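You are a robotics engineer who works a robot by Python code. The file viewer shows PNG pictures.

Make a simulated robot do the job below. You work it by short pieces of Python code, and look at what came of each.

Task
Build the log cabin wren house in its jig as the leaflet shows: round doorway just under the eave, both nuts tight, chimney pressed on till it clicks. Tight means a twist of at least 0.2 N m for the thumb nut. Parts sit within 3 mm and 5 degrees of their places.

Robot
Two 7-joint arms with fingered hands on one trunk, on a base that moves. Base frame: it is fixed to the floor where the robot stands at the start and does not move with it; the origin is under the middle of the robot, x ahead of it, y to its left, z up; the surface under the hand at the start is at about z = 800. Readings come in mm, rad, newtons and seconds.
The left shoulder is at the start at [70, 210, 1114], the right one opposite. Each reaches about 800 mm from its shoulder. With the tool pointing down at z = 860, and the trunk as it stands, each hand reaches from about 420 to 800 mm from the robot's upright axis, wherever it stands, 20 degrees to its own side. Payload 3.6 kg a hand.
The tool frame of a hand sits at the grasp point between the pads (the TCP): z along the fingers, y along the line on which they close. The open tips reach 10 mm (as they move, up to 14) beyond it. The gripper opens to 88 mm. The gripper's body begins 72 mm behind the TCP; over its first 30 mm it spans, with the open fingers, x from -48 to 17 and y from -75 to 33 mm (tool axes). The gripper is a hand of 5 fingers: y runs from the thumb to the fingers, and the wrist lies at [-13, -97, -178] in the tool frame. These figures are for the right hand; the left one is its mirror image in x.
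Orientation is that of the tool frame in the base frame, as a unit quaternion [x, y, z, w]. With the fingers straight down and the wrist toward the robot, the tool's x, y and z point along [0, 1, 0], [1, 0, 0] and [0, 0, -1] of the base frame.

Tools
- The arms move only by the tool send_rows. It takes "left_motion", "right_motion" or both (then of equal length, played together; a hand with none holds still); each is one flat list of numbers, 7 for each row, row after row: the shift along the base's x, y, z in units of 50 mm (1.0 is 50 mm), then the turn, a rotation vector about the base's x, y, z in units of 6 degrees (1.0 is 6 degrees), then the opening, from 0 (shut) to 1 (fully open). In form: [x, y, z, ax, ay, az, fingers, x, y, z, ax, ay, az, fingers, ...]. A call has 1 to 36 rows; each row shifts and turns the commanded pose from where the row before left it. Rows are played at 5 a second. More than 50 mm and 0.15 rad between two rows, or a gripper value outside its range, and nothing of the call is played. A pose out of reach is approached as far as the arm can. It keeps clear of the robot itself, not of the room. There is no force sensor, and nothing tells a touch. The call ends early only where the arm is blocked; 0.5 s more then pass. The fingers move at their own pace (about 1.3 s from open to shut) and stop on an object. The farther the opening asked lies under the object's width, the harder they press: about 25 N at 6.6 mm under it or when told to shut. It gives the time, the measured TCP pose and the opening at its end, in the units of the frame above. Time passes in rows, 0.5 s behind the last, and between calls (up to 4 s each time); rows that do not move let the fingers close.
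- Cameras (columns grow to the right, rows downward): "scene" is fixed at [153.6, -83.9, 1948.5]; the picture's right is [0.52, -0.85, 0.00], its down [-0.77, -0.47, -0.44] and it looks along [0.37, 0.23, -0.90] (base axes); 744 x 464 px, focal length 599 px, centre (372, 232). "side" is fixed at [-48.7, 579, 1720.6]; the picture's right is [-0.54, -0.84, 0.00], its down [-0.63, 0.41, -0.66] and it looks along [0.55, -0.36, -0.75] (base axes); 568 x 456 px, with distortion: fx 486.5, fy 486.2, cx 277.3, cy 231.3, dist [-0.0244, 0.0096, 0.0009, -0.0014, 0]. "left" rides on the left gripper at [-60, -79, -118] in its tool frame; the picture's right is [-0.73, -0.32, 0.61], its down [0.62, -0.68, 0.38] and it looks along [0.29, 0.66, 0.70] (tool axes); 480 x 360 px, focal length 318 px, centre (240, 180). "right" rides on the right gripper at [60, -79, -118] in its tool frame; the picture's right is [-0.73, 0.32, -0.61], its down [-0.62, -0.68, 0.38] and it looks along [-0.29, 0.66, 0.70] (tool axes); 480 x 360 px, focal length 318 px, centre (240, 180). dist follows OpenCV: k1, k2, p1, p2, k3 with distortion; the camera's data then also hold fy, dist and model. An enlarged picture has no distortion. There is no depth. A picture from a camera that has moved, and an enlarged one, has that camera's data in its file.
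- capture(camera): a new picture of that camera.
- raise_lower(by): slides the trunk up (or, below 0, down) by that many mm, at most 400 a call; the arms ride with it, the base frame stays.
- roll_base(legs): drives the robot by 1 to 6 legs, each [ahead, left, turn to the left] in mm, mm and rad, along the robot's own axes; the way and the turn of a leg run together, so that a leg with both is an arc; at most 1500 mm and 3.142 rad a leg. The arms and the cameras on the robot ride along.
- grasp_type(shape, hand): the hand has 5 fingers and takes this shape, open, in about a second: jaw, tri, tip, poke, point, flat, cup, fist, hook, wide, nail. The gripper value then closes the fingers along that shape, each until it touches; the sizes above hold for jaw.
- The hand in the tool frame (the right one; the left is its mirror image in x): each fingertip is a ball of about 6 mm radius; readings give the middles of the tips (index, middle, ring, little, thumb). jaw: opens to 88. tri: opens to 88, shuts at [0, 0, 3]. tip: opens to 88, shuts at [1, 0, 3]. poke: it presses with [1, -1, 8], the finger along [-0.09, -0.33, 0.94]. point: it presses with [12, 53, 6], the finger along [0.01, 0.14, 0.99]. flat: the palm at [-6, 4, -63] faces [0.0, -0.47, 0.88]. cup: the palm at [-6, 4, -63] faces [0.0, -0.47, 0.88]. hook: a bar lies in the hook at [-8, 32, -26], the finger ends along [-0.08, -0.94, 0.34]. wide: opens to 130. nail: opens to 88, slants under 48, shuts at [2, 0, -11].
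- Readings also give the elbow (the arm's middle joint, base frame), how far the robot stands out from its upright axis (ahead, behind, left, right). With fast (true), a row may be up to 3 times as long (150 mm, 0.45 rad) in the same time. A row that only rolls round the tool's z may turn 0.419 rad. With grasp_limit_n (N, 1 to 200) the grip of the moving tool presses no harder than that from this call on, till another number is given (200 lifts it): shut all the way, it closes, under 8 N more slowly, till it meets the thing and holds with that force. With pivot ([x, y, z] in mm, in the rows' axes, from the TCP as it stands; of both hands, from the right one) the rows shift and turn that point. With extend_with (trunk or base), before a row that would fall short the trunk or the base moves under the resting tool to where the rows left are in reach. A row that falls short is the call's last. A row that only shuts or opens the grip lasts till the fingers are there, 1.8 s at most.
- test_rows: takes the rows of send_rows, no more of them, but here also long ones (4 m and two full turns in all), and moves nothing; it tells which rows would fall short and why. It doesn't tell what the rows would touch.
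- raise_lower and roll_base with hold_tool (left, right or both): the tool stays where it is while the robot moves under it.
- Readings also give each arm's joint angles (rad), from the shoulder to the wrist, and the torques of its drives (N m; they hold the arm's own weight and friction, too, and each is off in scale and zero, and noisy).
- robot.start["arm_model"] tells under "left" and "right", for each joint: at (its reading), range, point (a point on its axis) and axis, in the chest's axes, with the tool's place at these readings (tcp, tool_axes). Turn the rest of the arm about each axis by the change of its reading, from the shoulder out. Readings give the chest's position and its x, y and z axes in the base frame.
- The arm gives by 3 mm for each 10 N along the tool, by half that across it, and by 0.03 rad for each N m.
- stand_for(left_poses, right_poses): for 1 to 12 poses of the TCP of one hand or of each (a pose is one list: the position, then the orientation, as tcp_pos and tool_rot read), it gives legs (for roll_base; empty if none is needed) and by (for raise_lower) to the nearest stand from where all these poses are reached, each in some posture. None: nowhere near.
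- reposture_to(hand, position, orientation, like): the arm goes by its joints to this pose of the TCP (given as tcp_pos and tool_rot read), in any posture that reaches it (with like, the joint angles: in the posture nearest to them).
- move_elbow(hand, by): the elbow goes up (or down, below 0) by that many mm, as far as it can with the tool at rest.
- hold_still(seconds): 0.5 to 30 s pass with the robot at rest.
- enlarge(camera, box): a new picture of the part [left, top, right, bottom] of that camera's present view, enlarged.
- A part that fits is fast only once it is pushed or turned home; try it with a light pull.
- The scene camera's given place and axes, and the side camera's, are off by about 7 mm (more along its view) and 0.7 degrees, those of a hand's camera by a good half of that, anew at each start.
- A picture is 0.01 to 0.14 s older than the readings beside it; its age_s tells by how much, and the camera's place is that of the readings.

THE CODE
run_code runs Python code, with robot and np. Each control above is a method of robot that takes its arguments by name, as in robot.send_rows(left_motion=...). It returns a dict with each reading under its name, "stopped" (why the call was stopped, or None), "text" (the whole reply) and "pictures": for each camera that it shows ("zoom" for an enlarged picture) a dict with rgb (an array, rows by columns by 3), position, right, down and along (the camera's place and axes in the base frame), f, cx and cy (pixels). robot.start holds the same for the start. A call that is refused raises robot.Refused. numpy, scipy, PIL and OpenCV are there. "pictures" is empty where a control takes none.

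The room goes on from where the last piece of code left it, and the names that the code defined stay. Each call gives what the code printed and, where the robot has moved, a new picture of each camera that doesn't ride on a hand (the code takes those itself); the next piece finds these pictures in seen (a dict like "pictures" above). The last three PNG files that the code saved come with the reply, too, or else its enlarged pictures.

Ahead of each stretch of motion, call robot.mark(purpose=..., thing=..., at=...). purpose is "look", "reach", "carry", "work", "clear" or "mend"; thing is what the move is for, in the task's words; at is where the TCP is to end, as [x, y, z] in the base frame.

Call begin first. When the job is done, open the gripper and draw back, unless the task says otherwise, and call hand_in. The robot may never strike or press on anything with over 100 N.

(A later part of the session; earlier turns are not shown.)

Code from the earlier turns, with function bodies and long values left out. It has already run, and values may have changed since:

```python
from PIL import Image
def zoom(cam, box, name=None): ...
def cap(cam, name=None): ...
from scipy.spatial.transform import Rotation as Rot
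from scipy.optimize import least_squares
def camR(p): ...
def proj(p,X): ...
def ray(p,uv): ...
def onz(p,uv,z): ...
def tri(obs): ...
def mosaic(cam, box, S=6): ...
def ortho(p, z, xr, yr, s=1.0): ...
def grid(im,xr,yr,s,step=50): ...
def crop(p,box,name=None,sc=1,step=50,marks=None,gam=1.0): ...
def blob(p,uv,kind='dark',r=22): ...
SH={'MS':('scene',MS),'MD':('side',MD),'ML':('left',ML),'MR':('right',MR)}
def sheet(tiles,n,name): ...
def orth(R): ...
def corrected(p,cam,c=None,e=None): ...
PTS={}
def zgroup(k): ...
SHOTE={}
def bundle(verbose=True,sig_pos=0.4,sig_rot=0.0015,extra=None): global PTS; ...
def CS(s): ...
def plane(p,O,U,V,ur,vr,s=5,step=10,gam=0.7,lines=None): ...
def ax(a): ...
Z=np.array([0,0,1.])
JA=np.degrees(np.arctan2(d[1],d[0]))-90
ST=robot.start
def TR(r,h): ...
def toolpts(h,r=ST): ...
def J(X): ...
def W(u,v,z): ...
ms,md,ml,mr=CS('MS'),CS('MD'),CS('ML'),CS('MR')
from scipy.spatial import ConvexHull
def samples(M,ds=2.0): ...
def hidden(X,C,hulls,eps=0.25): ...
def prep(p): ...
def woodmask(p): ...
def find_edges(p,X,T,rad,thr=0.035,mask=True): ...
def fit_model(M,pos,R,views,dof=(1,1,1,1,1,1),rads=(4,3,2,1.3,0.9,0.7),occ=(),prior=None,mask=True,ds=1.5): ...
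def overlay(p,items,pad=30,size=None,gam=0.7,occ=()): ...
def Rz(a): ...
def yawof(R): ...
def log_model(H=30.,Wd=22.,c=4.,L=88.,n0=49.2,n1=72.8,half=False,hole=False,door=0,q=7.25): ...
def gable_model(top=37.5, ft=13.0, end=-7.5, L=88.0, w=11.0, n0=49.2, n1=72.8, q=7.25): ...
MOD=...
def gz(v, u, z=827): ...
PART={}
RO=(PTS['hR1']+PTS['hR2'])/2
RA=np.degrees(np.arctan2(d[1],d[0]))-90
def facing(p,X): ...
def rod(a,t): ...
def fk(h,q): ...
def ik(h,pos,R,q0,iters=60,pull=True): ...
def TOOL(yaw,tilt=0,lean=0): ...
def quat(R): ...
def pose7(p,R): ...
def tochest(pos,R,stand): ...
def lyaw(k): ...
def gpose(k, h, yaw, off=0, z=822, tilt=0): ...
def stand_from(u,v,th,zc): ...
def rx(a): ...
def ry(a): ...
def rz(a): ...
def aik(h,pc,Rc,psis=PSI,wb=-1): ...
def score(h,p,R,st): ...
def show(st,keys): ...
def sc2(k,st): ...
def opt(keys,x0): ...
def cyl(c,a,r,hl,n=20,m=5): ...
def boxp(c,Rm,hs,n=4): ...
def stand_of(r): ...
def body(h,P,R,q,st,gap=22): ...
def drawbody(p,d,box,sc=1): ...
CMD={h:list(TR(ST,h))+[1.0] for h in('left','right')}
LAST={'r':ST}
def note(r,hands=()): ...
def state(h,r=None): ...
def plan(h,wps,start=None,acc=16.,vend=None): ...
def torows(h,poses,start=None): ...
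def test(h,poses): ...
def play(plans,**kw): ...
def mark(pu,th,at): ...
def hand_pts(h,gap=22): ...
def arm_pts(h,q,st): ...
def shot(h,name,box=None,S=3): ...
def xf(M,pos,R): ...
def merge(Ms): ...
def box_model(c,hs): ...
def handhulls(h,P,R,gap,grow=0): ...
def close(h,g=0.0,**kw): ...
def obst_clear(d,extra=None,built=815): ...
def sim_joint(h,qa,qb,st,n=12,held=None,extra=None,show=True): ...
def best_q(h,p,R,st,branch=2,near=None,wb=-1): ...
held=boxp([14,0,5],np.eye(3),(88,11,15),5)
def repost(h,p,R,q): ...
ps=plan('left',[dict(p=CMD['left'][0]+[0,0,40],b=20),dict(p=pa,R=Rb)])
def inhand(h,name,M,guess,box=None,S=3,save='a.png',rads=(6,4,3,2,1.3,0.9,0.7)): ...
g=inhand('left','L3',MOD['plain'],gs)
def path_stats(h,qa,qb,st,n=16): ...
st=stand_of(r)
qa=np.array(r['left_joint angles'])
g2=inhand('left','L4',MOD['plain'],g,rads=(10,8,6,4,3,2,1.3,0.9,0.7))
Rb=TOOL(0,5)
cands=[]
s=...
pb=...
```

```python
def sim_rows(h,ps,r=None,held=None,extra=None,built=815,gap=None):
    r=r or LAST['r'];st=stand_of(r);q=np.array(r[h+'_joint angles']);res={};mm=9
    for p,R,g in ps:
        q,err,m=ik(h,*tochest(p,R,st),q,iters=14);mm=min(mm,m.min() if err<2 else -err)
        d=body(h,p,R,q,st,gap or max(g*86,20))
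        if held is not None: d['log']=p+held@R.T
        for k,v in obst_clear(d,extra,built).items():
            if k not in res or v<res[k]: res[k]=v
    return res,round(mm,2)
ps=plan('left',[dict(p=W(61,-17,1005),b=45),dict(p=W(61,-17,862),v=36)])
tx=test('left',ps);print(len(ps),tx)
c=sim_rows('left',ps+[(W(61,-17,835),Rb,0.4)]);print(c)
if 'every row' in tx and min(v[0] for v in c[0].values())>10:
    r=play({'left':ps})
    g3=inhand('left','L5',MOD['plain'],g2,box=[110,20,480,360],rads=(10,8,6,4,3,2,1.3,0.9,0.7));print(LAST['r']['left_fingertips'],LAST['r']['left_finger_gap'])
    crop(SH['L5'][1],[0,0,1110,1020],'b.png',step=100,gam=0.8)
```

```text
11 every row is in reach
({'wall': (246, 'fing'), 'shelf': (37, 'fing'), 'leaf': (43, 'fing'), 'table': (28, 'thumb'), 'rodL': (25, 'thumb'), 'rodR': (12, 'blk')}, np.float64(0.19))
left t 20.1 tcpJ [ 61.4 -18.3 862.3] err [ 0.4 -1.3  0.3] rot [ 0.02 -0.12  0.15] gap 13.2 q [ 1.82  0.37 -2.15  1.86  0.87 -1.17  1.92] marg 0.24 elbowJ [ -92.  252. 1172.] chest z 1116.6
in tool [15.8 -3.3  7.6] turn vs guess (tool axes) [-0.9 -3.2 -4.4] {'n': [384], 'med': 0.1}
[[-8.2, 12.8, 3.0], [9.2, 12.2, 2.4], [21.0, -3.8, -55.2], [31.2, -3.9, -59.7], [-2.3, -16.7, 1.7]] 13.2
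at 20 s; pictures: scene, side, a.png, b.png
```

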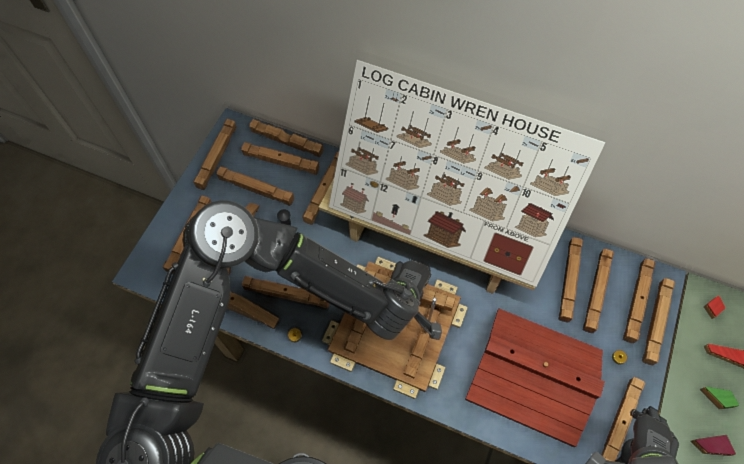

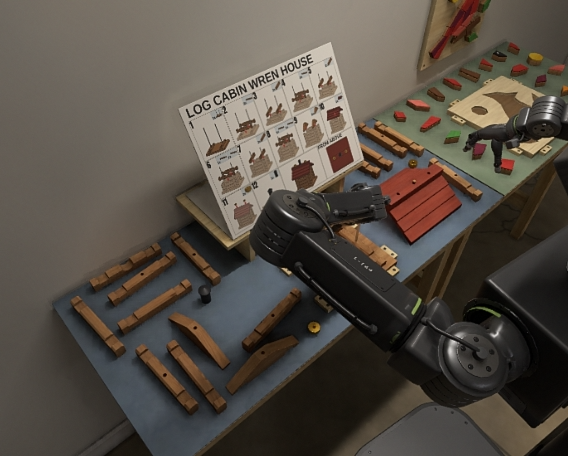

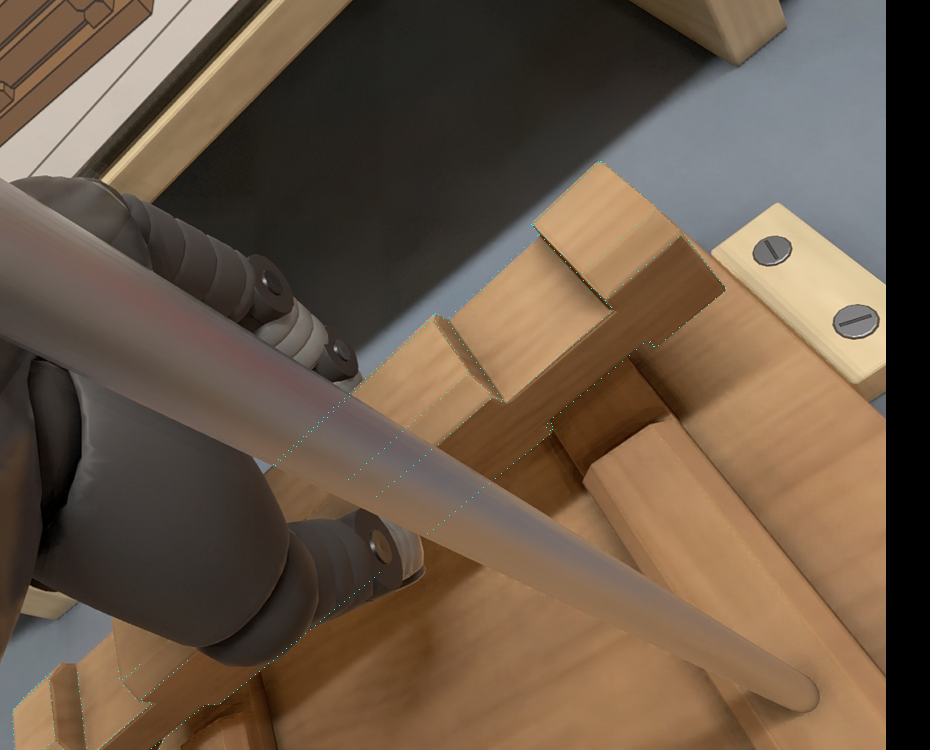

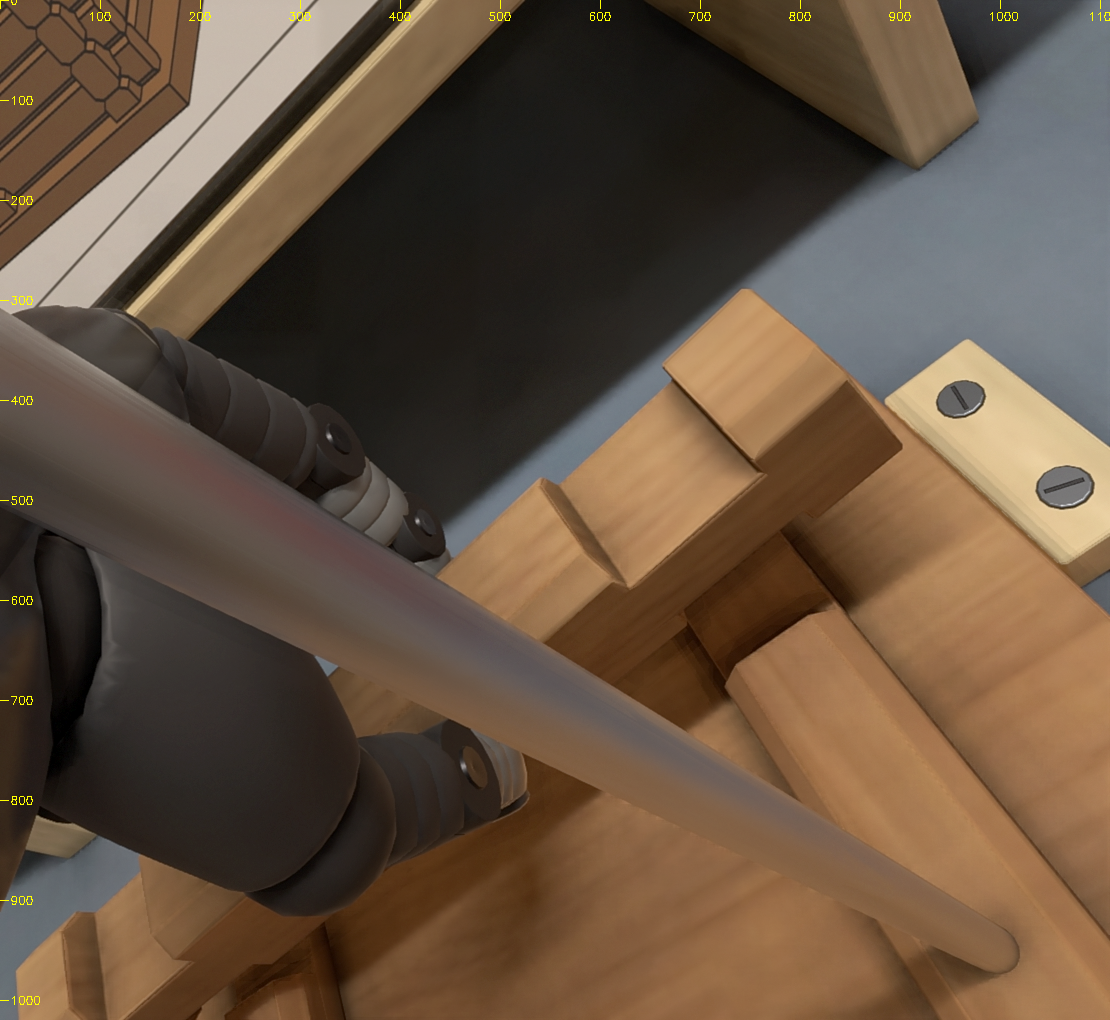

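```python
JIG=merge([xf(MOD['half'],np.array([0,s*61.1,0.]),np.eye(3)) for s in(1,-1)]+[box_model(np.array([0,0,-9.]),np.array([98.3,98.3,9]))])
JIGW=xf(JIG,W(0,0,815),Rz(JA))
BUILT={}   # name -> (model,pos,R)
def rodhull(s,z0=815,r=3.2): return ConvexHull(cyl(W(0,61.1*s,(z0+1013.7)/2),Z,r,(1013.7-z0)/2,10,2)).equations
RODH=[rodhull(1),rodhull(-1)]
def static_model(extra=()):
    return merge([JIGW]+[xf(*v) for v in BUILT.values()]+[xf(MOD[PART[k]['m']],PART[k]['pos'],PART[k]['R']) for k in extra])
def rod_samples(p,z0,z1=1012,r=3.0):
    X=[]
    for s in(1,-1):
        c=W(0,61.15*s,0);d=c-p['position'];d[2]=0;D=np.linalg.norm(d);d/=D;n=np.cross(d,Z);a=r/D
        for sg in(1,-1):
            X+=[c+r*(sg*np.sqrt(1-a*a)*n-a*d)+z*Z for z in np.arange(z0,z1,3.)]
    return np.array(X)
def locate(name,occ=(),extra=(),rads=(3,2,1.3,0.9,0.7),sp=1.2,sr=0.002,rodz=None,screws=True,verbose=True):
    cam,raw=SH[name];prep(raw);woodmask(raw);S=static_model(extra);X0,T0=samples(S,2.0);e=np.zeros(6);occ=list(occ)
    lite={k:v for k,v in raw.items() if k not in('rgb','lg','wm')}
    rodz=rodz or max([830]+[max(v[:,2].max() for v in xf(*b)['V']) for b in BUILT.values()])+3
    p=corrected(raw,cam,e=e);front=(X0-p['position'])@p['along']>25
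    X0,T0=X0[front],T0[front];uv=proj(p,X0);Hh,Ww=raw['rgb'].shape[:2]
    m=(uv[:,0]>0)&(uv[:,0]<Ww)&(uv[:,1]>0)&(uv[:,1]<Hh);X0,T0=X0[m],T0[m]
    vis=~hidden(X0,p['position'],S['H']+RODH+occ);X0,T0=X0[vis],T0[vis]
    Xr=rod_samples(p,rodz);Xr=Xr[((Xr-p['position'])@p['along']>60)];Xr=Xr[~hidden(Xr,p['position'],S['H']+occ)] if len(Xr) else Xr
    for it,rad in enumerate(rads):
        p=corrected(raw,cam,e=e);D=[]
        if len(X0):
            q,n,ok,w,sc=find_edges(p,X0,T0,rad);D.append((X0[ok],q[ok],n[ok],w[ok]/sc))
        if len(Xr):
            q,n,ok,w,sc=find_edges(p,Xr,np.tile(Z,(len(Xr),1)),rad,mask=False);D.append((Xr[ok],q[ok],n[ok],w[ok]/sc))
        ns=0
        if screws and it>=1:
            for k in ['s%d'%i for i in range(1,17)]:
                X=PTS[k];dep=(X-p['position'])@p['along'];u=proj(p,X)[0];rr=int(4.0*p['f']/dep*1.5)
                if dep>30 and rr<u[0]<Ww-rr and rr<u[1]<Hh-rr and not hidden(X+cyl([0,0,0.5],Z,5,0,6,1),p['position'],S['H']+RODH+occ).any():
                    c,dia=blob(raw,u,'screw',rr)
                    if 0.55<dia*dep/p['f']/7.6<1.25 and np.linalg.norm(c-u)*dep/p['f']<rad+0.5:
                        D.append((np.array([X,X]),np.array([c,c]),np.eye(2),np.ones(2)*2.5*dep/p['f']));ns+=1
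        X,q,n,w=[np.concatenate([d[i] for d in D]) for i in range(4)]
        def res(x):
            ee=x*[1,1,1,.005,.005,.005];pp=corrected(lite,cam,e=ee)
            return np.concatenate([w*((proj(pp,X)-q)*n).sum(1),0.6*ee/np.array([sp]*3+[sr]*3)])
        fs=max(0.15,rad*0.25)
        def loss(z):
            o=np.array([np.log1p(z),1/(1+z),-1/(1+z)**2]);o[0,-6:]=z[-6:];o[1,-6:]=1;o[2,-6:]=0;return o
        s=least_squares(res,e/[1,1,1,.005,.005,.005],loss=loss,f_scale=fs);e=s.x*[1,1,1,.005,.005,.005]
    SHOTE[name]=e;p=corrected(raw,cam,e=e);p0=corrected(raw,cam)
    if verbose: print('locate',name,'shiftJ',(Rz(JA).T@(p['position']-p0['position'])).round(1),'rot cam',np.degrees(e[3:]).round(2),'n',[len(d[0]) for d in D[:2]],'screws',ns,'med %.2f'%np.median(np.abs(s.fun)))
    p['dbg']=X
    return p
def report(pos,R,tpos,tR):
    if R[:,0]@tR[:,0]<0: tR=tR@Rz(180)
    rv=Rot.from_matrix(R@tR.T).as_rotvec();print('log at J',J(pos).round(1),'off target',(Rz(JA).T@(pos-tpos)).round(1),'rot about u,v,z',np.degrees(Rz(JA).T@rv).round(2));return tR
def view(name,items,p,save='a.png',occ=()):
    im=crop(p,[0,0,p['rgb'].shape[1],p['rgb'].shape[0]],step=0,gam=0.75)
    def dots(X,c):
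        for a in proj(p,X).astype(int):
            if 0<=a[0]<im.shape[1]-1 and 0<=a[1]<im.shape[0]-1: im[a[1]:a[1]+2,a[0]:a[0]+2]=c
    if 'dbg' in p: dots(p['dbg'],(0,255,0))
    for M,pos,R in items:
        X0,_=samples(M,2);X0=X0[~hidden(X0,R.T@(p['position']-pos),M['H'])];X=pos+X0@R.T
        dots(X[~hidden(X,p['position'],list(occ))] if len(occ) else X,(0,255,255))
    if save: Image.fromarray(im).save(save)
    return im
def measure(h,name,M,g,box=None,S=3,extra=(),new=True,rads=(8,6,4,3,2,1.3,0.9,0.7),save='a.png',views=(),gap=18):
    if new: shot(h,name,box or ([110,60,480,360] if h=='left' else [0,60,370,360]),S)
    P,R=CMD[h][:2];hh=handhulls(h,P,R,gap,1.5);SHOTE.pop(name,None);p=CS(name)
    pos,Rl,info=fit_model(M,P+R@g[0],R@g[1],[p],rads=rads,occ=hh+RODH)
    p2=locate(name,occ=hh+[e-[0,0,0,1.0] for e in xf(M,pos,Rl)['H']],extra=extra)
    T=camR(p2).T@camR(p);pos=p2['position']+T@(pos-p['position']);Rl=T@Rl
    pos,Rl,info=fit_model(M,pos,Rl,[p2]+list(views),rads=(1.3,0.9,0.7),occ=hh+RODH)
    g=(R.T@(pos-P),R.T@Rl);print('in tool(cmd)',g[0].round(1),info)
    view(name,[(M,pos,Rl)],p2,save,hh+RODH)
    return pos,Rl,g
pos,Rl,gg=measure('left','L5',MOD['plain'],g3,new=False)
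tR=report(pos,Rl,W(61,0,830),Rz(JA-90))
```

```text
locate L5 shiftJ [-0.5 -1.5  1. ] rot cam [0.05 0.03 0.  ] n [173, 56] screws 2 med 0.12
in tool(cmd) [12.8 -3.3  6.2] {'n': [322], 'med': 0.098}
log at J [ 58.3  -4.2 855.5] off target [-2.7 -4.2 25.5] rot about u,v,z [-3.37 -3.32  2.36]
at 20 s; pictures: a.png
```

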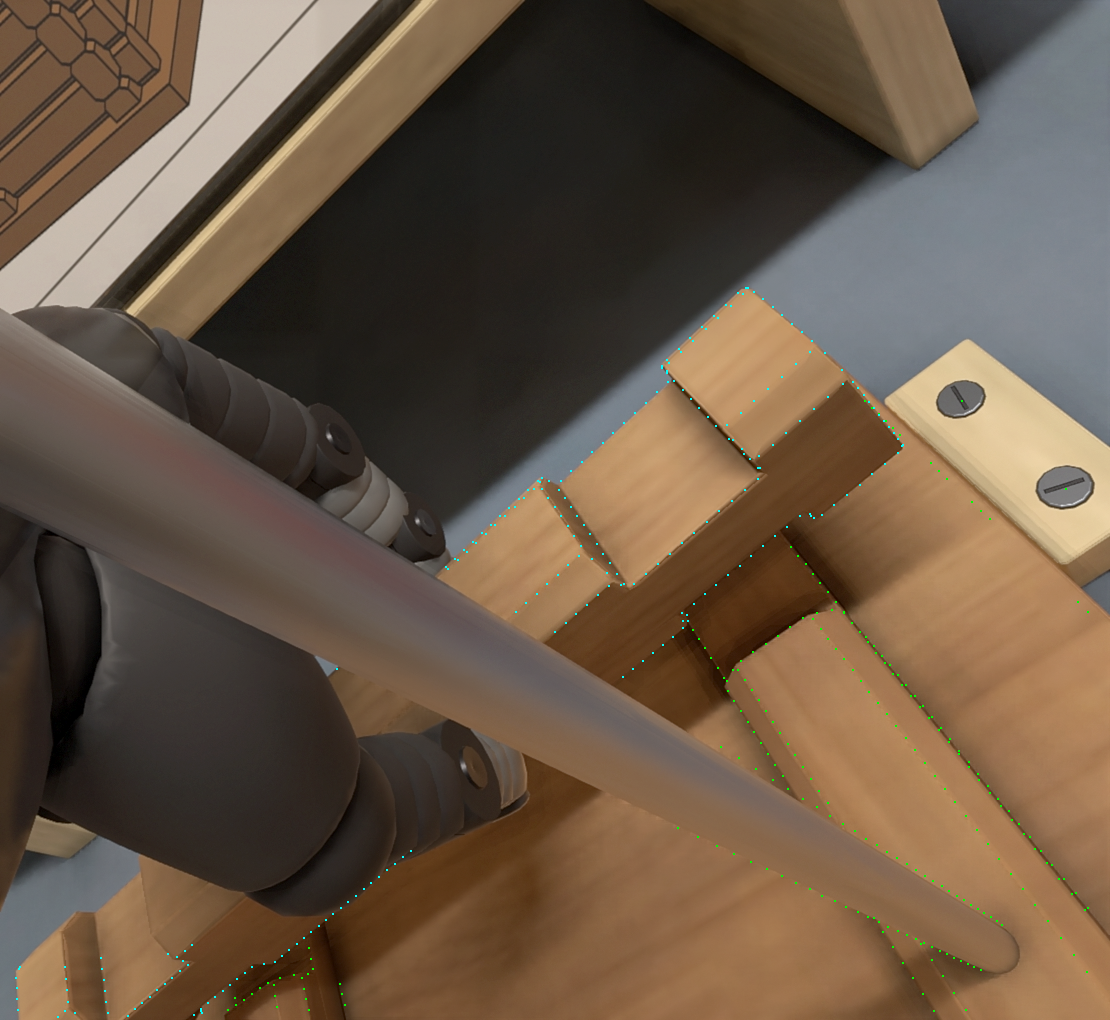

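```python
def aim(h,g,tpos,tR,frac=(1,1,1)):
    """tool pose that puts the held part at tpos; frac: share of the turn error mended about u,v,z"""
    P,R=CMD[h][:2];Rl=R@g[1]
    if Rl[:,0]@tR[:,0]<0: tR=tR@Rz(180)
    rv=Rz(JA).T@Rot.from_matrix(tR@Rl.T).as_rotvec()*np.array(frac)
    R2=Rot.from_rotvec(Rz(JA)@rv).as_matrix()@R
    return tpos-R2@g[0],R2
p,R=aim('left',gg,W(61,0,851),Rz(JA-90),(0.3,0,1))
ps=plan('left',[dict(p=p,R=R,v=5)],acc=6);print(len(ps),sim_rows('left',ps))
r=play({'left':ps},grasp_limit_n=8);print(r['left_fingertips'])
pos,Rl,gg=measure('left','L6',MOD['plain'],gg,box=[110,100,480,360]);tR=report(pos,Rl,W(61,0,830),Rz(JA-90))
```

```text
4 ({'wall': (247, 'fing'), 'shelf': (35, 'fing'), 'leaf': (42, 'fing'), 'table': (51, 'thumb'), 'rodL': (22, 'blk'), 'rodR': (10, 'cam')}, np.float64(0.27))
left t 21.5 tcpJ [ 62.4 -12.7 857.4] err [-0.7  0.3  0.1] rot [-0.06 -0.02 -0.05] gap 16.1 q [ 1.82  0.39 -2.16  1.86  0.85 -1.14  1.88] marg 0.27 elbowJ [ -92.  251. 1172.] chest z 1116.6
[[-6.7, 12.4, 2.8], [6.8, 14.2, 2.6], [21.0, -3.8, -55.2], [31.2, -3.9, -59.7], [-0.2, -17.6, 2.9]]
locate L6 shiftJ [ 0.  -1.2  0.7] rot cam [0.06 0.03 0.02] n [148, 52] screws 1 med 0.13
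in tool(cmd) [15.3 -2.6  6.5] {'n': [298], 'med': 0.091}
log at J [ 61.7   2.5 850.8] off target [ 0.7  2.5 20.8] rot about u,v,z [-2.21 -2.19 -3.69]
at 22 s; pictures: scene, side, a.png
```

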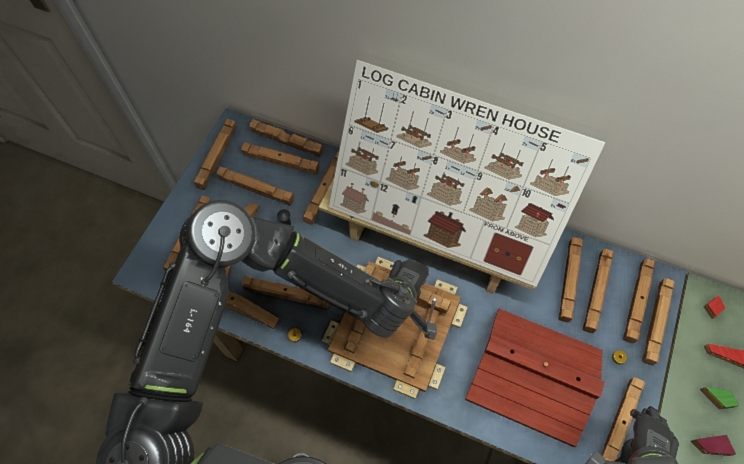

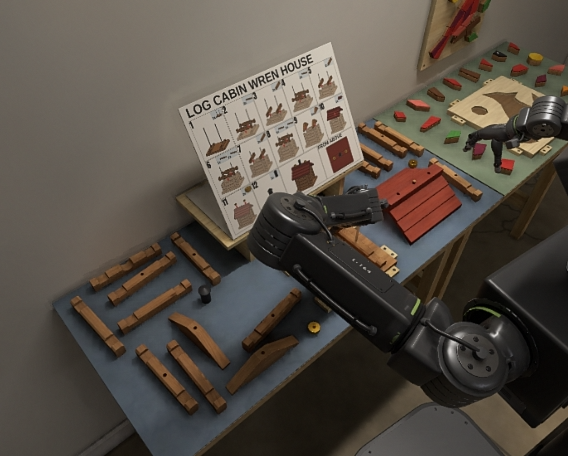

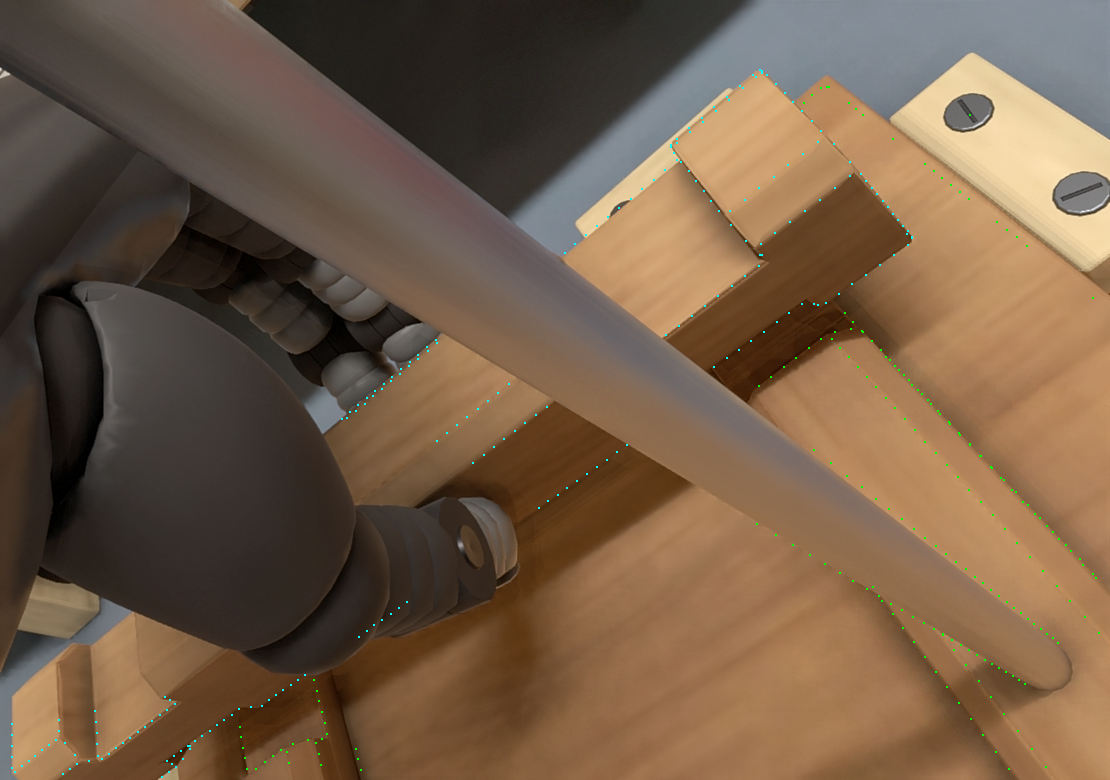

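```python
p,R=aim('left',gg,W(61,0,847),Rz(JA-90),(0.3,0,1))
ps=plan('left',[dict(p=p,R=R,v=5)],acc=6);print(len(ps),sim_rows('left',ps))
r=play({'left':ps});print(r['left_fingertips'])
pos,Rl,gg=measure('left','L7',MOD['plain'],gg,box=[110,100,480,360]);tR=report(pos,Rl,W(61,0,830),Rz(JA-90))
```

```text
6 ({'wall': (247, 'fing'), 'shelf': (35, 'fing'), 'leaf': (42, 'fing'), 'table': (47, 'thumb'), 'rodL': (23, 'blk'), 'rodR': (9, 'blk')}, np.float64(0.25))
left t 23.1 tcpJ [ 63.7 -14.3 854. ] err [0.3 1.1 0.7] rot [ 0.26  0.02 -0.04] gap 16.3 q [ 1.8   0.35 -2.15  1.83  0.87 -1.2   1.91] marg 0.22 elbowJ [ -88.  242. 1169.] chest z 1116.6
[[-6.7, 12.4, 2.8], [6.0, 13.2, 4.3], [21.0, -3.8, -55.2], [31.2, -3.9, -59.7], [-0.2, -17.6, 2.9]]
locate L7 shiftJ [ 0.2 -1.2  1.2] rot cam [0.04 0.   0.03] n [167, 47] screws 1 med 0.09
in tool(cmd) [16.2 -1.3  6.1] {'n': [338], 'med': 0.101}
log at J [ 62.3   0.9 847.6] off target [ 1.3  0.9 17.6] rot about u,v,z [-2.35 -2.47 -0.35]
at 23 s; pictures: scene, side, a.png
```

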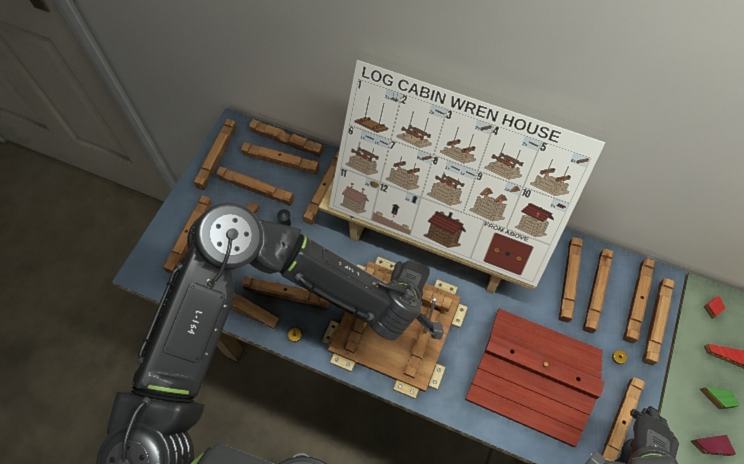

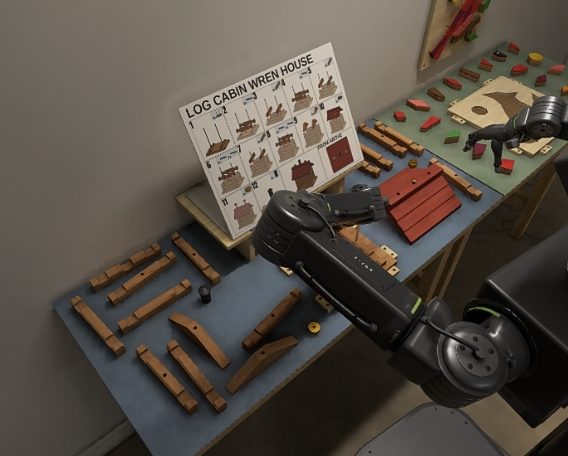

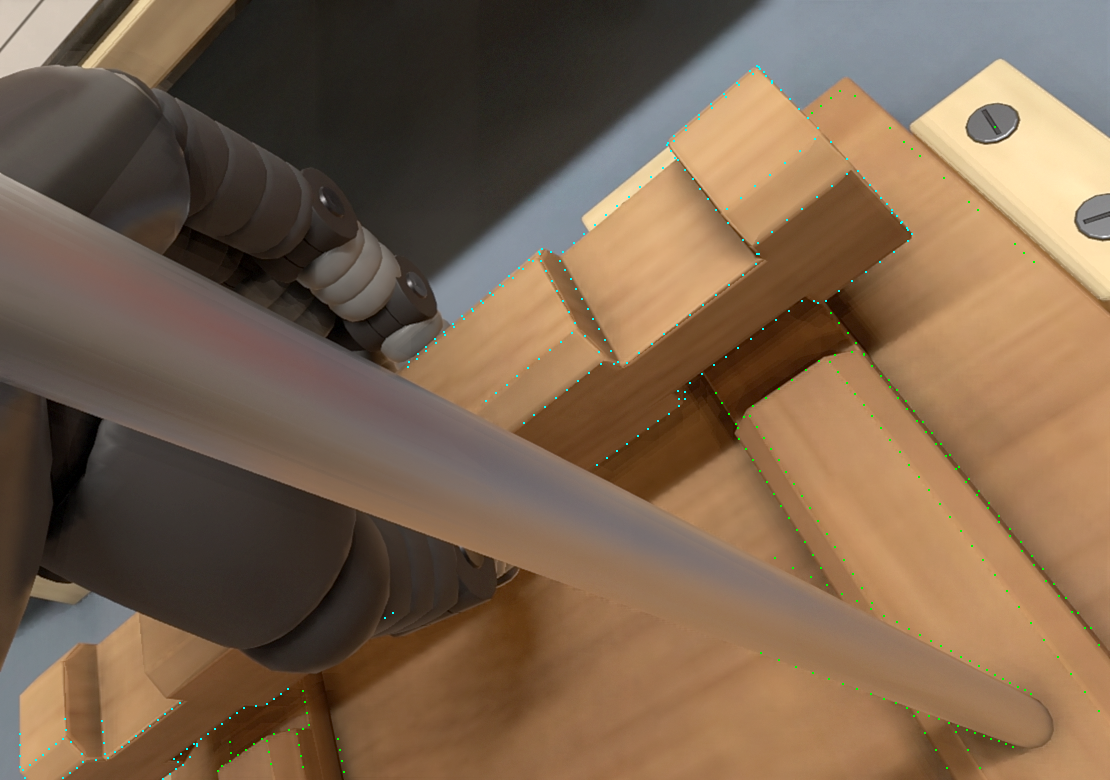

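```python
p,R=aim('left',gg,W(61.3,0.2,841),Rz(JA-90),(0,0,1))
ps=plan('left',[dict(p=p,R=R,v=5),dict(p=p-[0,0,11],v=5)],acc=6);print(len(ps),sim_rows('left',ps))
r=play({'left':ps});print(r['left_fingertips'])
pos,Rl,gg=measure('left','L8',MOD['plain'],gg,box=[110,100,480,360]);tR=report(pos,Rl,W(61,0,830),Rz(JA-90))
```

```text
5 ({'wall': (247, 'fing'), 'shelf': (35, 'fing'), 'leaf': (44, 'fing'), 'table': (29, 'thumb'), 'rodL': (29, 'blk'), 'rodR': (8, 'blk')}, np.float64(0.24))
left t 24.4 tcpJ [ 63.7 -15.8 839.3] err [1.2 0.3 3.6] rot [ 0.32 -0.08  0.18] gap 17.0 q [ 1.76  0.34 -2.15  1.81  0.84 -1.2   1.93] marg 0.21 elbowJ [ -90.  235. 1157.] chest z 1116.6
[[-6.2, 13.0, 2.7], [5.7, 13.0, 2.7], [21.0, -3.8, -55.2], [31.2, -3.9, -59.7], [-0.3, -17.3, 2.4]]
locate L8 shiftJ [-0.3 -0.6  1.2] rot cam [ 0.01 -0.01 -0.  ] n [179, 38] screws 1 med 0.08
in tool(cmd) [16.  -1.   2.1] {'n': [338], 'med': 0.077}
log at J [ 61.2  -0.1 834.1] off target [ 0.2 -0.1  4.1] rot about u,v,z [-2.25 -5.12  0.58]
at 24 s; pictures: scene, side, a.png
```

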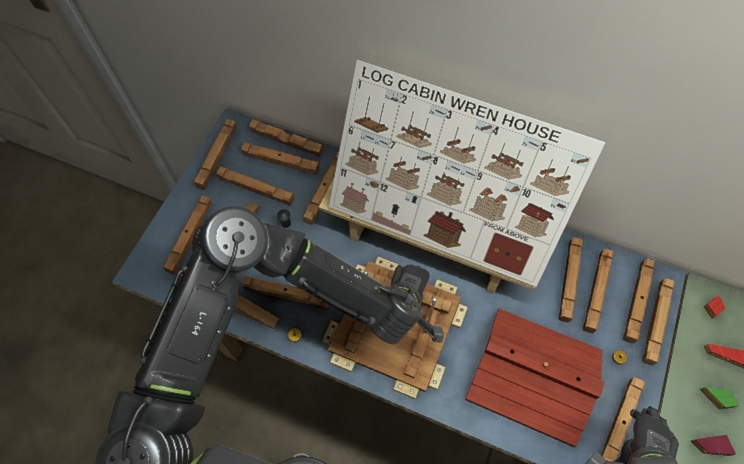

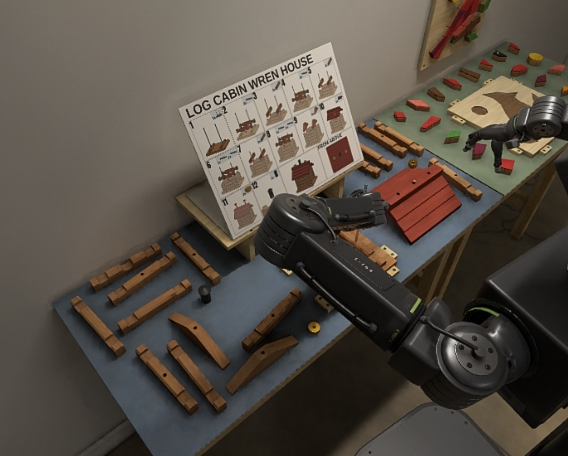

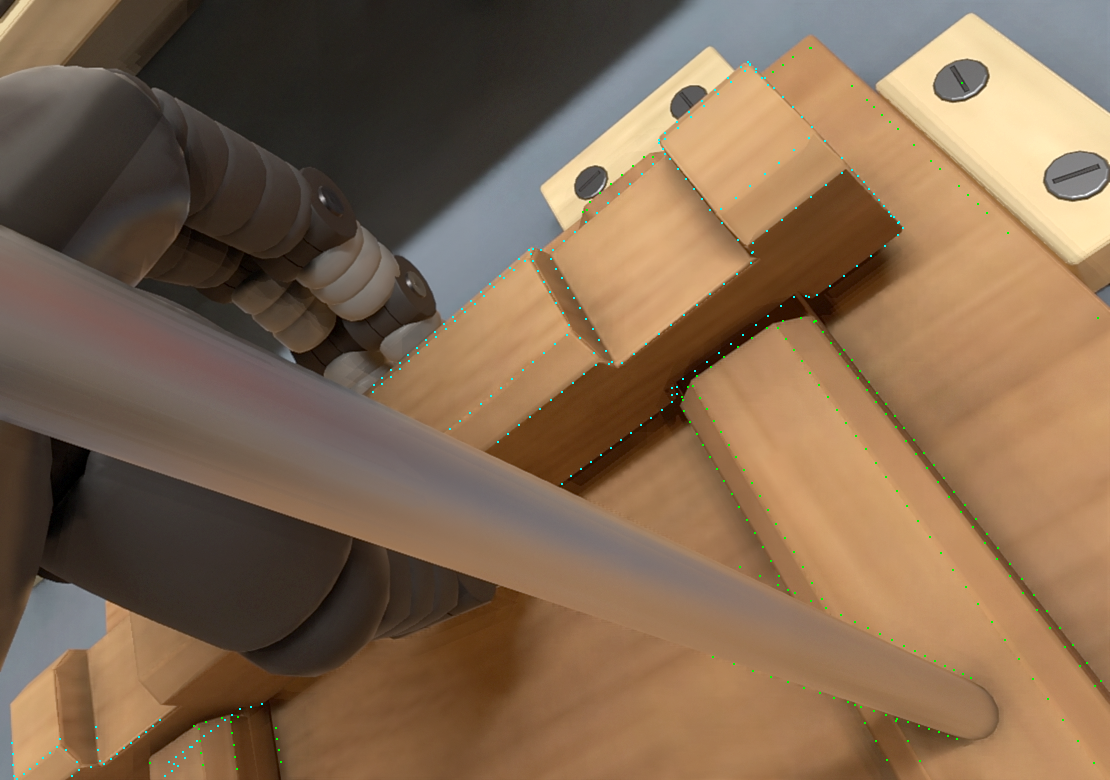

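```python
mark('clear','back wall log, first course',CMD['left'][0]+[0,0,3])
r=play({'left':[(CMD['left'][0]+[0,0,2],CMD['left'][1],0.33),(CMD['left'][0]+[0,0,3],CMD['left'][1],0.42)]})
P,R=CMD['left'][:2]
pos,Rl,gg=measure('left','L9',MOD['plain'],(R.T@(W(61,0,830)-P),R.T@Rz(JA-90)),box=[110,100,480,360],gap=36);tR=report(pos,Rl,W(61,0,830),Rz(JA-90))
```

```text
left t 25.4 tcpJ [ 63.1 -16.4 839.4] err [ 0.6 -0.3  0.7] rot [0.24 0.01 0.17] gap 30.5 q [ 1.77  0.34 -2.15  1.81  0.84 -1.2   1.93] marg 0.21 elbowJ [ -90.  238. 1159.] chest z 1116.5
locate L9 shiftJ [-0.4 -0.9 -0.1] rot cam [-0.04  0.   -0.01] n [210, 38] screws 2 med 0.07
in tool(cmd) [16.2 -2.5  8.7] {'n': [309], 'med': 0.109}
log at J [ 60.3   0.3 830.3] off target [-0.7  0.3  0.3] rot about u,v,z [1.67 0.23 1.01]
at 25 s; pictures: scene, side, a.png
```

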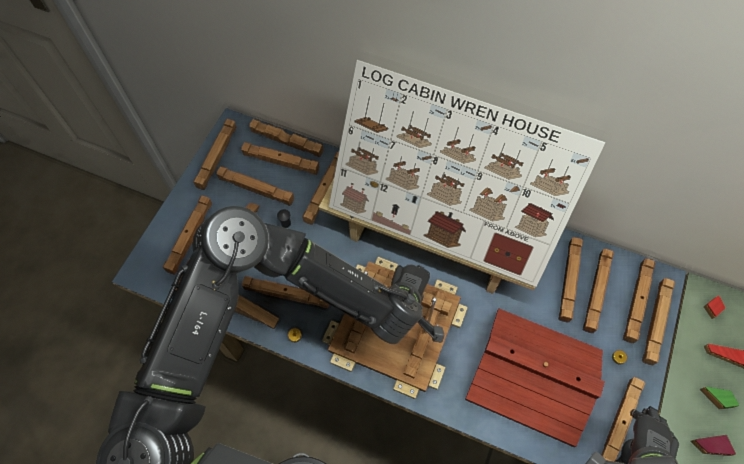

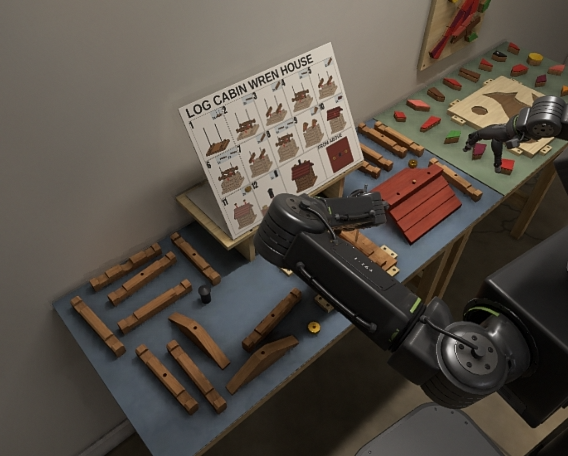

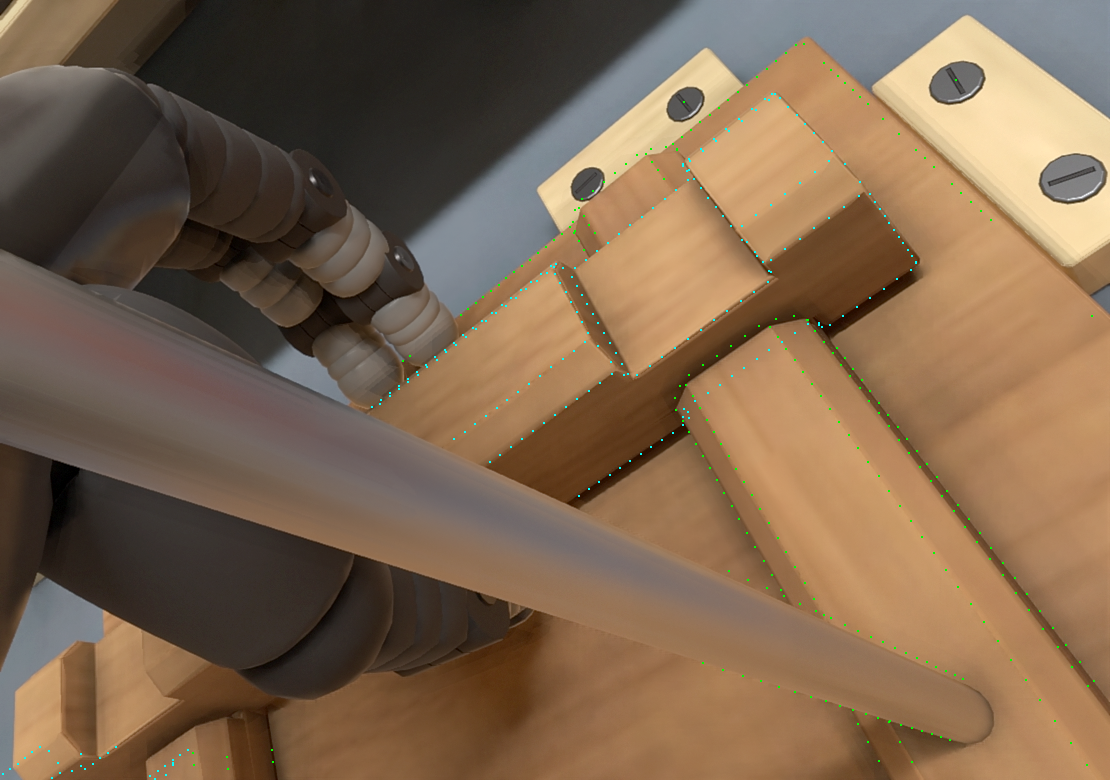

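```python
def fixed(cam,pts,pad=12):
    base=corrected(ST['pictures'][cam],cam);uv=proj(base,pts);lo=uv.min(0)-pad;hi=uv.max(0)+pad
    Hh,Ww=ST['pictures'][cam]['rgb'].shape[:2]
    return corrected(zoom(cam,[int(max(lo[0],0)),int(max(lo[1],0)),int(min(hi[0],Ww)),int(min(hi[1],Hh))]),cam)
def corners(M,pos,R): return pos+np.vstack(M['V'])@R.T
p=CS('L9');hh=handhulls('left',P,R,30,0)
for rads in((3,2,1.3,0.9,0.7),(2,1.3,0.9,0.7)):
    pos,Rl,info=fit_model(MOD['plain'],W(61,0,830),Rz(JA-90),[p],rads=rads,occ=hh+RODH+JIGW['H']);report(pos,Rl,W(61,0,830),Rz(JA-90));print(info)
view('L9',[(MOD['plain'],W(61,0,830),Rz(JA-90))],p,'a.png')
ps_=fixed('scene',corners(MOD['plain'],W(61,0,830),Rz(JA-90)));view('',[(MOD['plain'],W(61,0,830),Rz(JA-90))],ps_,'b.png');
```

```text
log at J [ 61.4  -0.2 828.7] off target [ 0.4 -0.2 -1.3] rot about u,v,z [-0.02  0.16 -0.12]
{'n': [316], 'med': 0.099}
log at J [ 61.4  -0.1 828.6] off target [ 0.4 -0.1 -1.4] rot about u,v,z [ 0.01  0.19 -0.1 ]
{'n': [316], 'med': 0.098}
at 25 s; pictures: a.png, b.png
```

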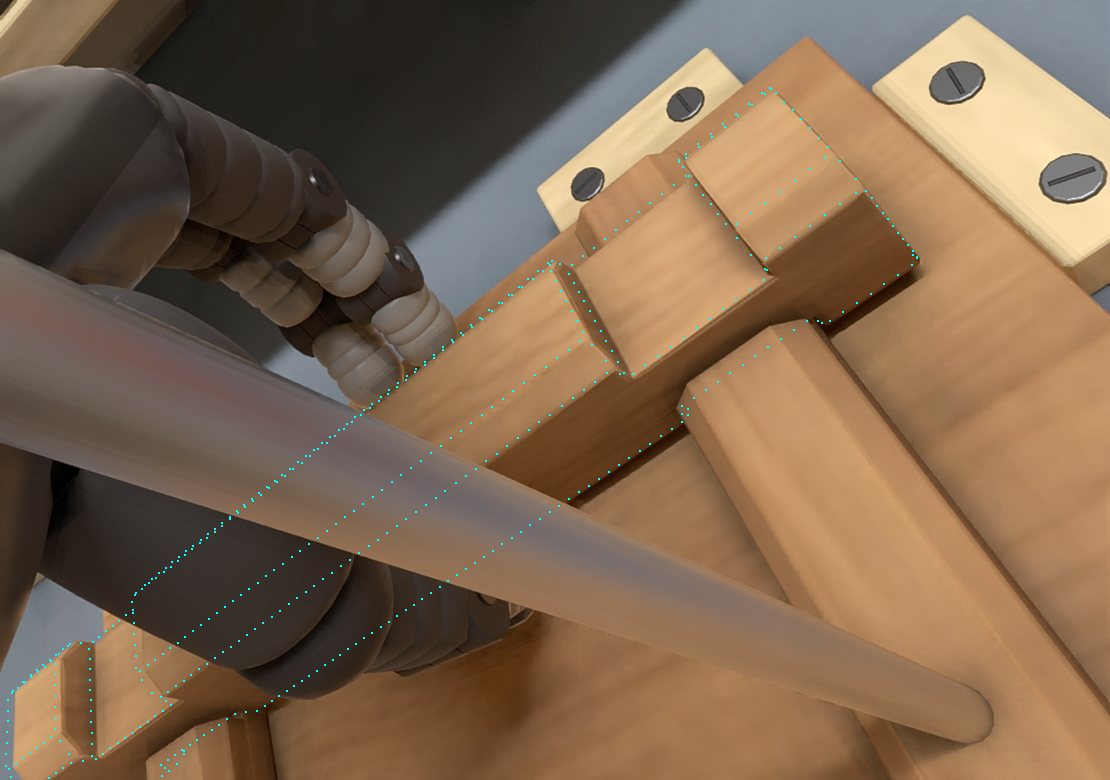

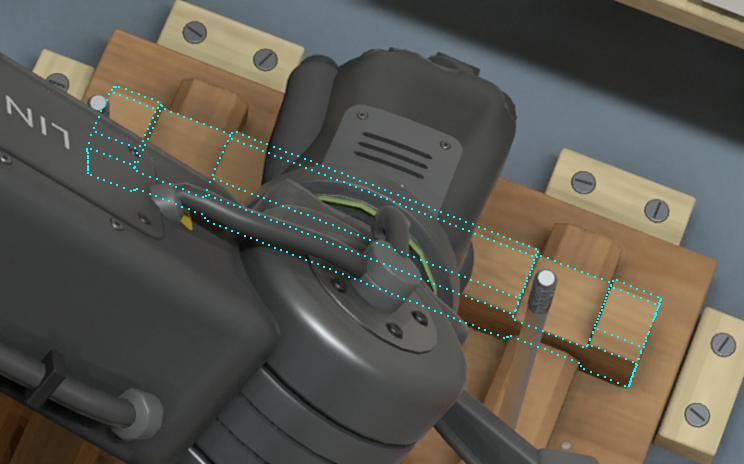

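```python
BUILT['H']=(MOD['plain'],W(61.2,0,828.8),Rz(JA-90))
P,R=CMD['left'][:2]
ps=plan('left',[dict(p=P+[0,0,25],g=0.45,v=20),dict(p=W(61,-12,1000),b=40),dict(p=W(56,166,1005),R=TOOL(-20))])
tx=test('left',ps);c=sim_rows('left',ps);print(len(ps),tx,c)
mark('clear','back wall log, first course',W(56,166,1005))
if 'every row' in tx and min(v[0] for v in c[0].values())>6: r=play({'left':ps})
```

```text
11 every row is in reach ({'wall': (241, 'palm'), 'shelf': (31, 'fing'), 'leaf': (37, 'fing'), 'table': (39, 'thumb'), 'rodL': (18, 'thumb'), 'rodR': (8, 'blk')}, np.float64(0.24))
left t 28.2 tcpJ [  56.9  167.  1006.2] err [0.9 1.  1.2] rot [ 0.22 -0.14  0.18] gap 38.8 q [ 2.22  1.09 -2.13  2.03  1.39 -0.99  0.81] marg 0.43 elbowJ [-213.  441. 1204.] chest z 1115.3
at 28 s; pictures: scene, side
```

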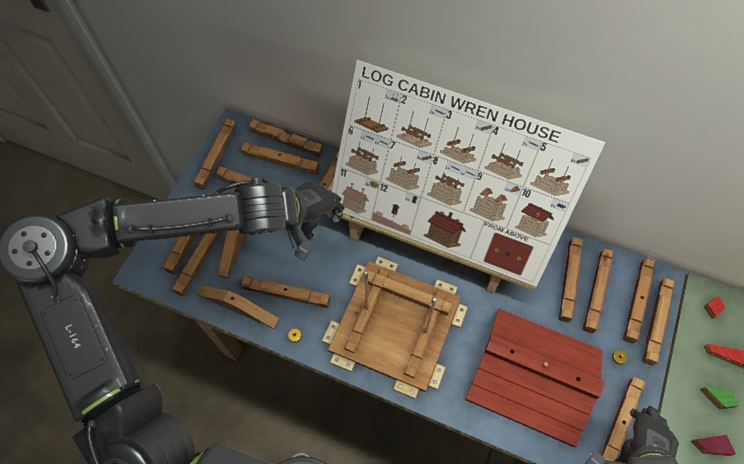

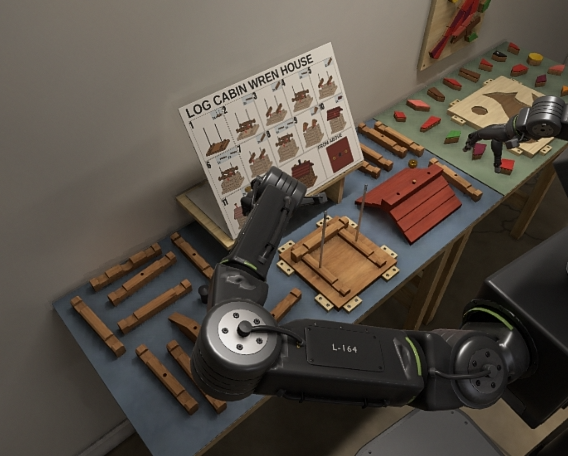

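```python
def both(pts,pad=10): return [fixed('scene',pts,pad),fixed('side',pts,pad)]
pts=np.array([W(u,v,z) for u in(-100,100) for v in(-100,100) for z in(800,845)])
vw=both(pts,2)
pos,Rl,info=fit_model(MOD['plain'],*BUILT['H'][1:],vw,rads=(2,1.3,0.9,0.7),occ=RODH+JIGW['H']);report(pos,Rl,W(61,0,830),Rz(JA-90));print(info)
Mh=merge([xf(MOD['half'],np.array([0,s*61.1,0.]),np.eye(3)) for s in(1,-1)])
Mh['E']=Mh['E'][(Mh['E'][:,:,2]>1).all(1)]
pos,Rl,info=fit_model(Mh,W(0,0,815),Rz(JA),[ms,md],rads=(2,1.3,0.9,0.7));print('halves',J(pos),Rot.from_matrix(Rl@Rz(JA).T).as_rotvec()*57.3,info)
for hw in(98,99,100):
  for t in(15,16,17):
    Mp=box_model(np.array([0,0,-t/2]),np.array([hw,hw,t/2]))
    pos,Rl,info=fit_model(Mp,W(0,0,814),Rz(JA),[ms,md],dof=(1,1,1,0,0,0),rads=(2,1.3,0.9,0.7));print(hw,t,J(pos),info)
def roof_model():
    top=0;prof=[(0,0),(15,0),(15,-21.7),(41.8,-34.3),(41.8,-38.5),(68.9,-51),(68.9,-55),(96,-67.7),(96,-81.3),(15,-31.7),(0,-31.7)]
    E=[];L=105.
    for s in(1,-1):
        for i in range(len(prof)-1):
            for x in(L,-L): E.append(((x,s*prof[i][0],prof[i][1]),(x,s*prof[i+1][0],prof[i+1][1])))
            if i>0: E.append(((-L,s*prof[i][0],prof[i][1]),(L,s*prof[i][0],prof[i][1])))
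        for i in range(12):
            a,b=i*np.pi/6,(i+1)*np.pi/6
            E.append(((s*61.1+4.3*np.cos(a),4.3*np.sin(a),0),(s*61.1+4.3*np.cos(b),4.3*np.sin(b),0)))
    zb=lambda y:-31.7-(y-15)*49.6/81
    pr=lambda L_:np.array([(x,y,z) for y,z in L_ for x in(L,-L)])
    P=[pr([(15,0),(-15,0),(15,-31.7),(-15,-31.7)])]
    for s in(1,-1):
        for (a,za),(b,zc) in((prof[2],prof[3]),(prof[4],prof[5]),(prof[6],prof[7])): P.append(pr([(s*a,za),(s*b,zc),(s*a,zb(a)),(s*b,zb(b))]))
    return dict(E=np.array(E,float),H=[ConvexHull(p).equations for p in P],V=P)
MOD['roof']=roof_model()
vw=both(corners(MOD['roof'],RO,Rz(RA+90)),3)
pos,Rl,info=fit_model(MOD['roof'],RO,Rz(RA+90),vw,rads=(2,1.3,0.9,0.7));print(J(pos),Rot.from_matrix(Rl@Rz(JA+90).T).as_rotvec()*57.3,info)
PART['roof']=dict(m='roof',pos=pos,R=Rl)
Image.fromarray(np.hstack([overlay(p,[(MOD['roof'],pos,Rl)],size=(800,650)) for p in vw])).save('a.png')
```

```text
log at J [ 61.   -0.2 829.5] off target [-0.  -0.2 -0.5] rot about u,v,z [-0.06  1.35 -0.14]
{'n': [669, 625], 'med': 0.244}
halves [ -0.202  -0.049 814.622] [-0.013  0.045 -0.003] {'n': [1054, 1038], 'med': 0.2}
98 15 [  0.212   1.045 818.262] {'n': [644, 746], 'med': 0.151}
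98 16 [ -0.781   1.128 818.449] {'n': [602, 727], 'med': 0.163}
98 17 [ -0.5     1.067 818.324] {'n': [621, 717], 'med': 0.169}
99 15 [ -1.186  -1.12  814.129] {'n': [654, 721], 'med': 0.129}
99 16 [ -1.153  -1.125 814.119] {'n': [656, 716], 'med': 0.084}
99 17 [ -1.048  -1.12  814.118] {'n': [659, 730], 'med': 0.105}
100 15 [ -0.104  -0.112 814.157] {'n': [772, 792], 'med': 0.081}
100 16 [ -0.085  -0.106 814.092] {'n': [768, 795], 'med': 0.077}
100 17 [ -0.015  -0.118 814.11 ] {'n': [773, 799], 'med': 0.074}
[  10.029 -280.242  879.168] [ 0.052  0.008 -0.867] {'n': [2183, 2158], 'med': 0.112}
at 28 s; pictures: a.png
```

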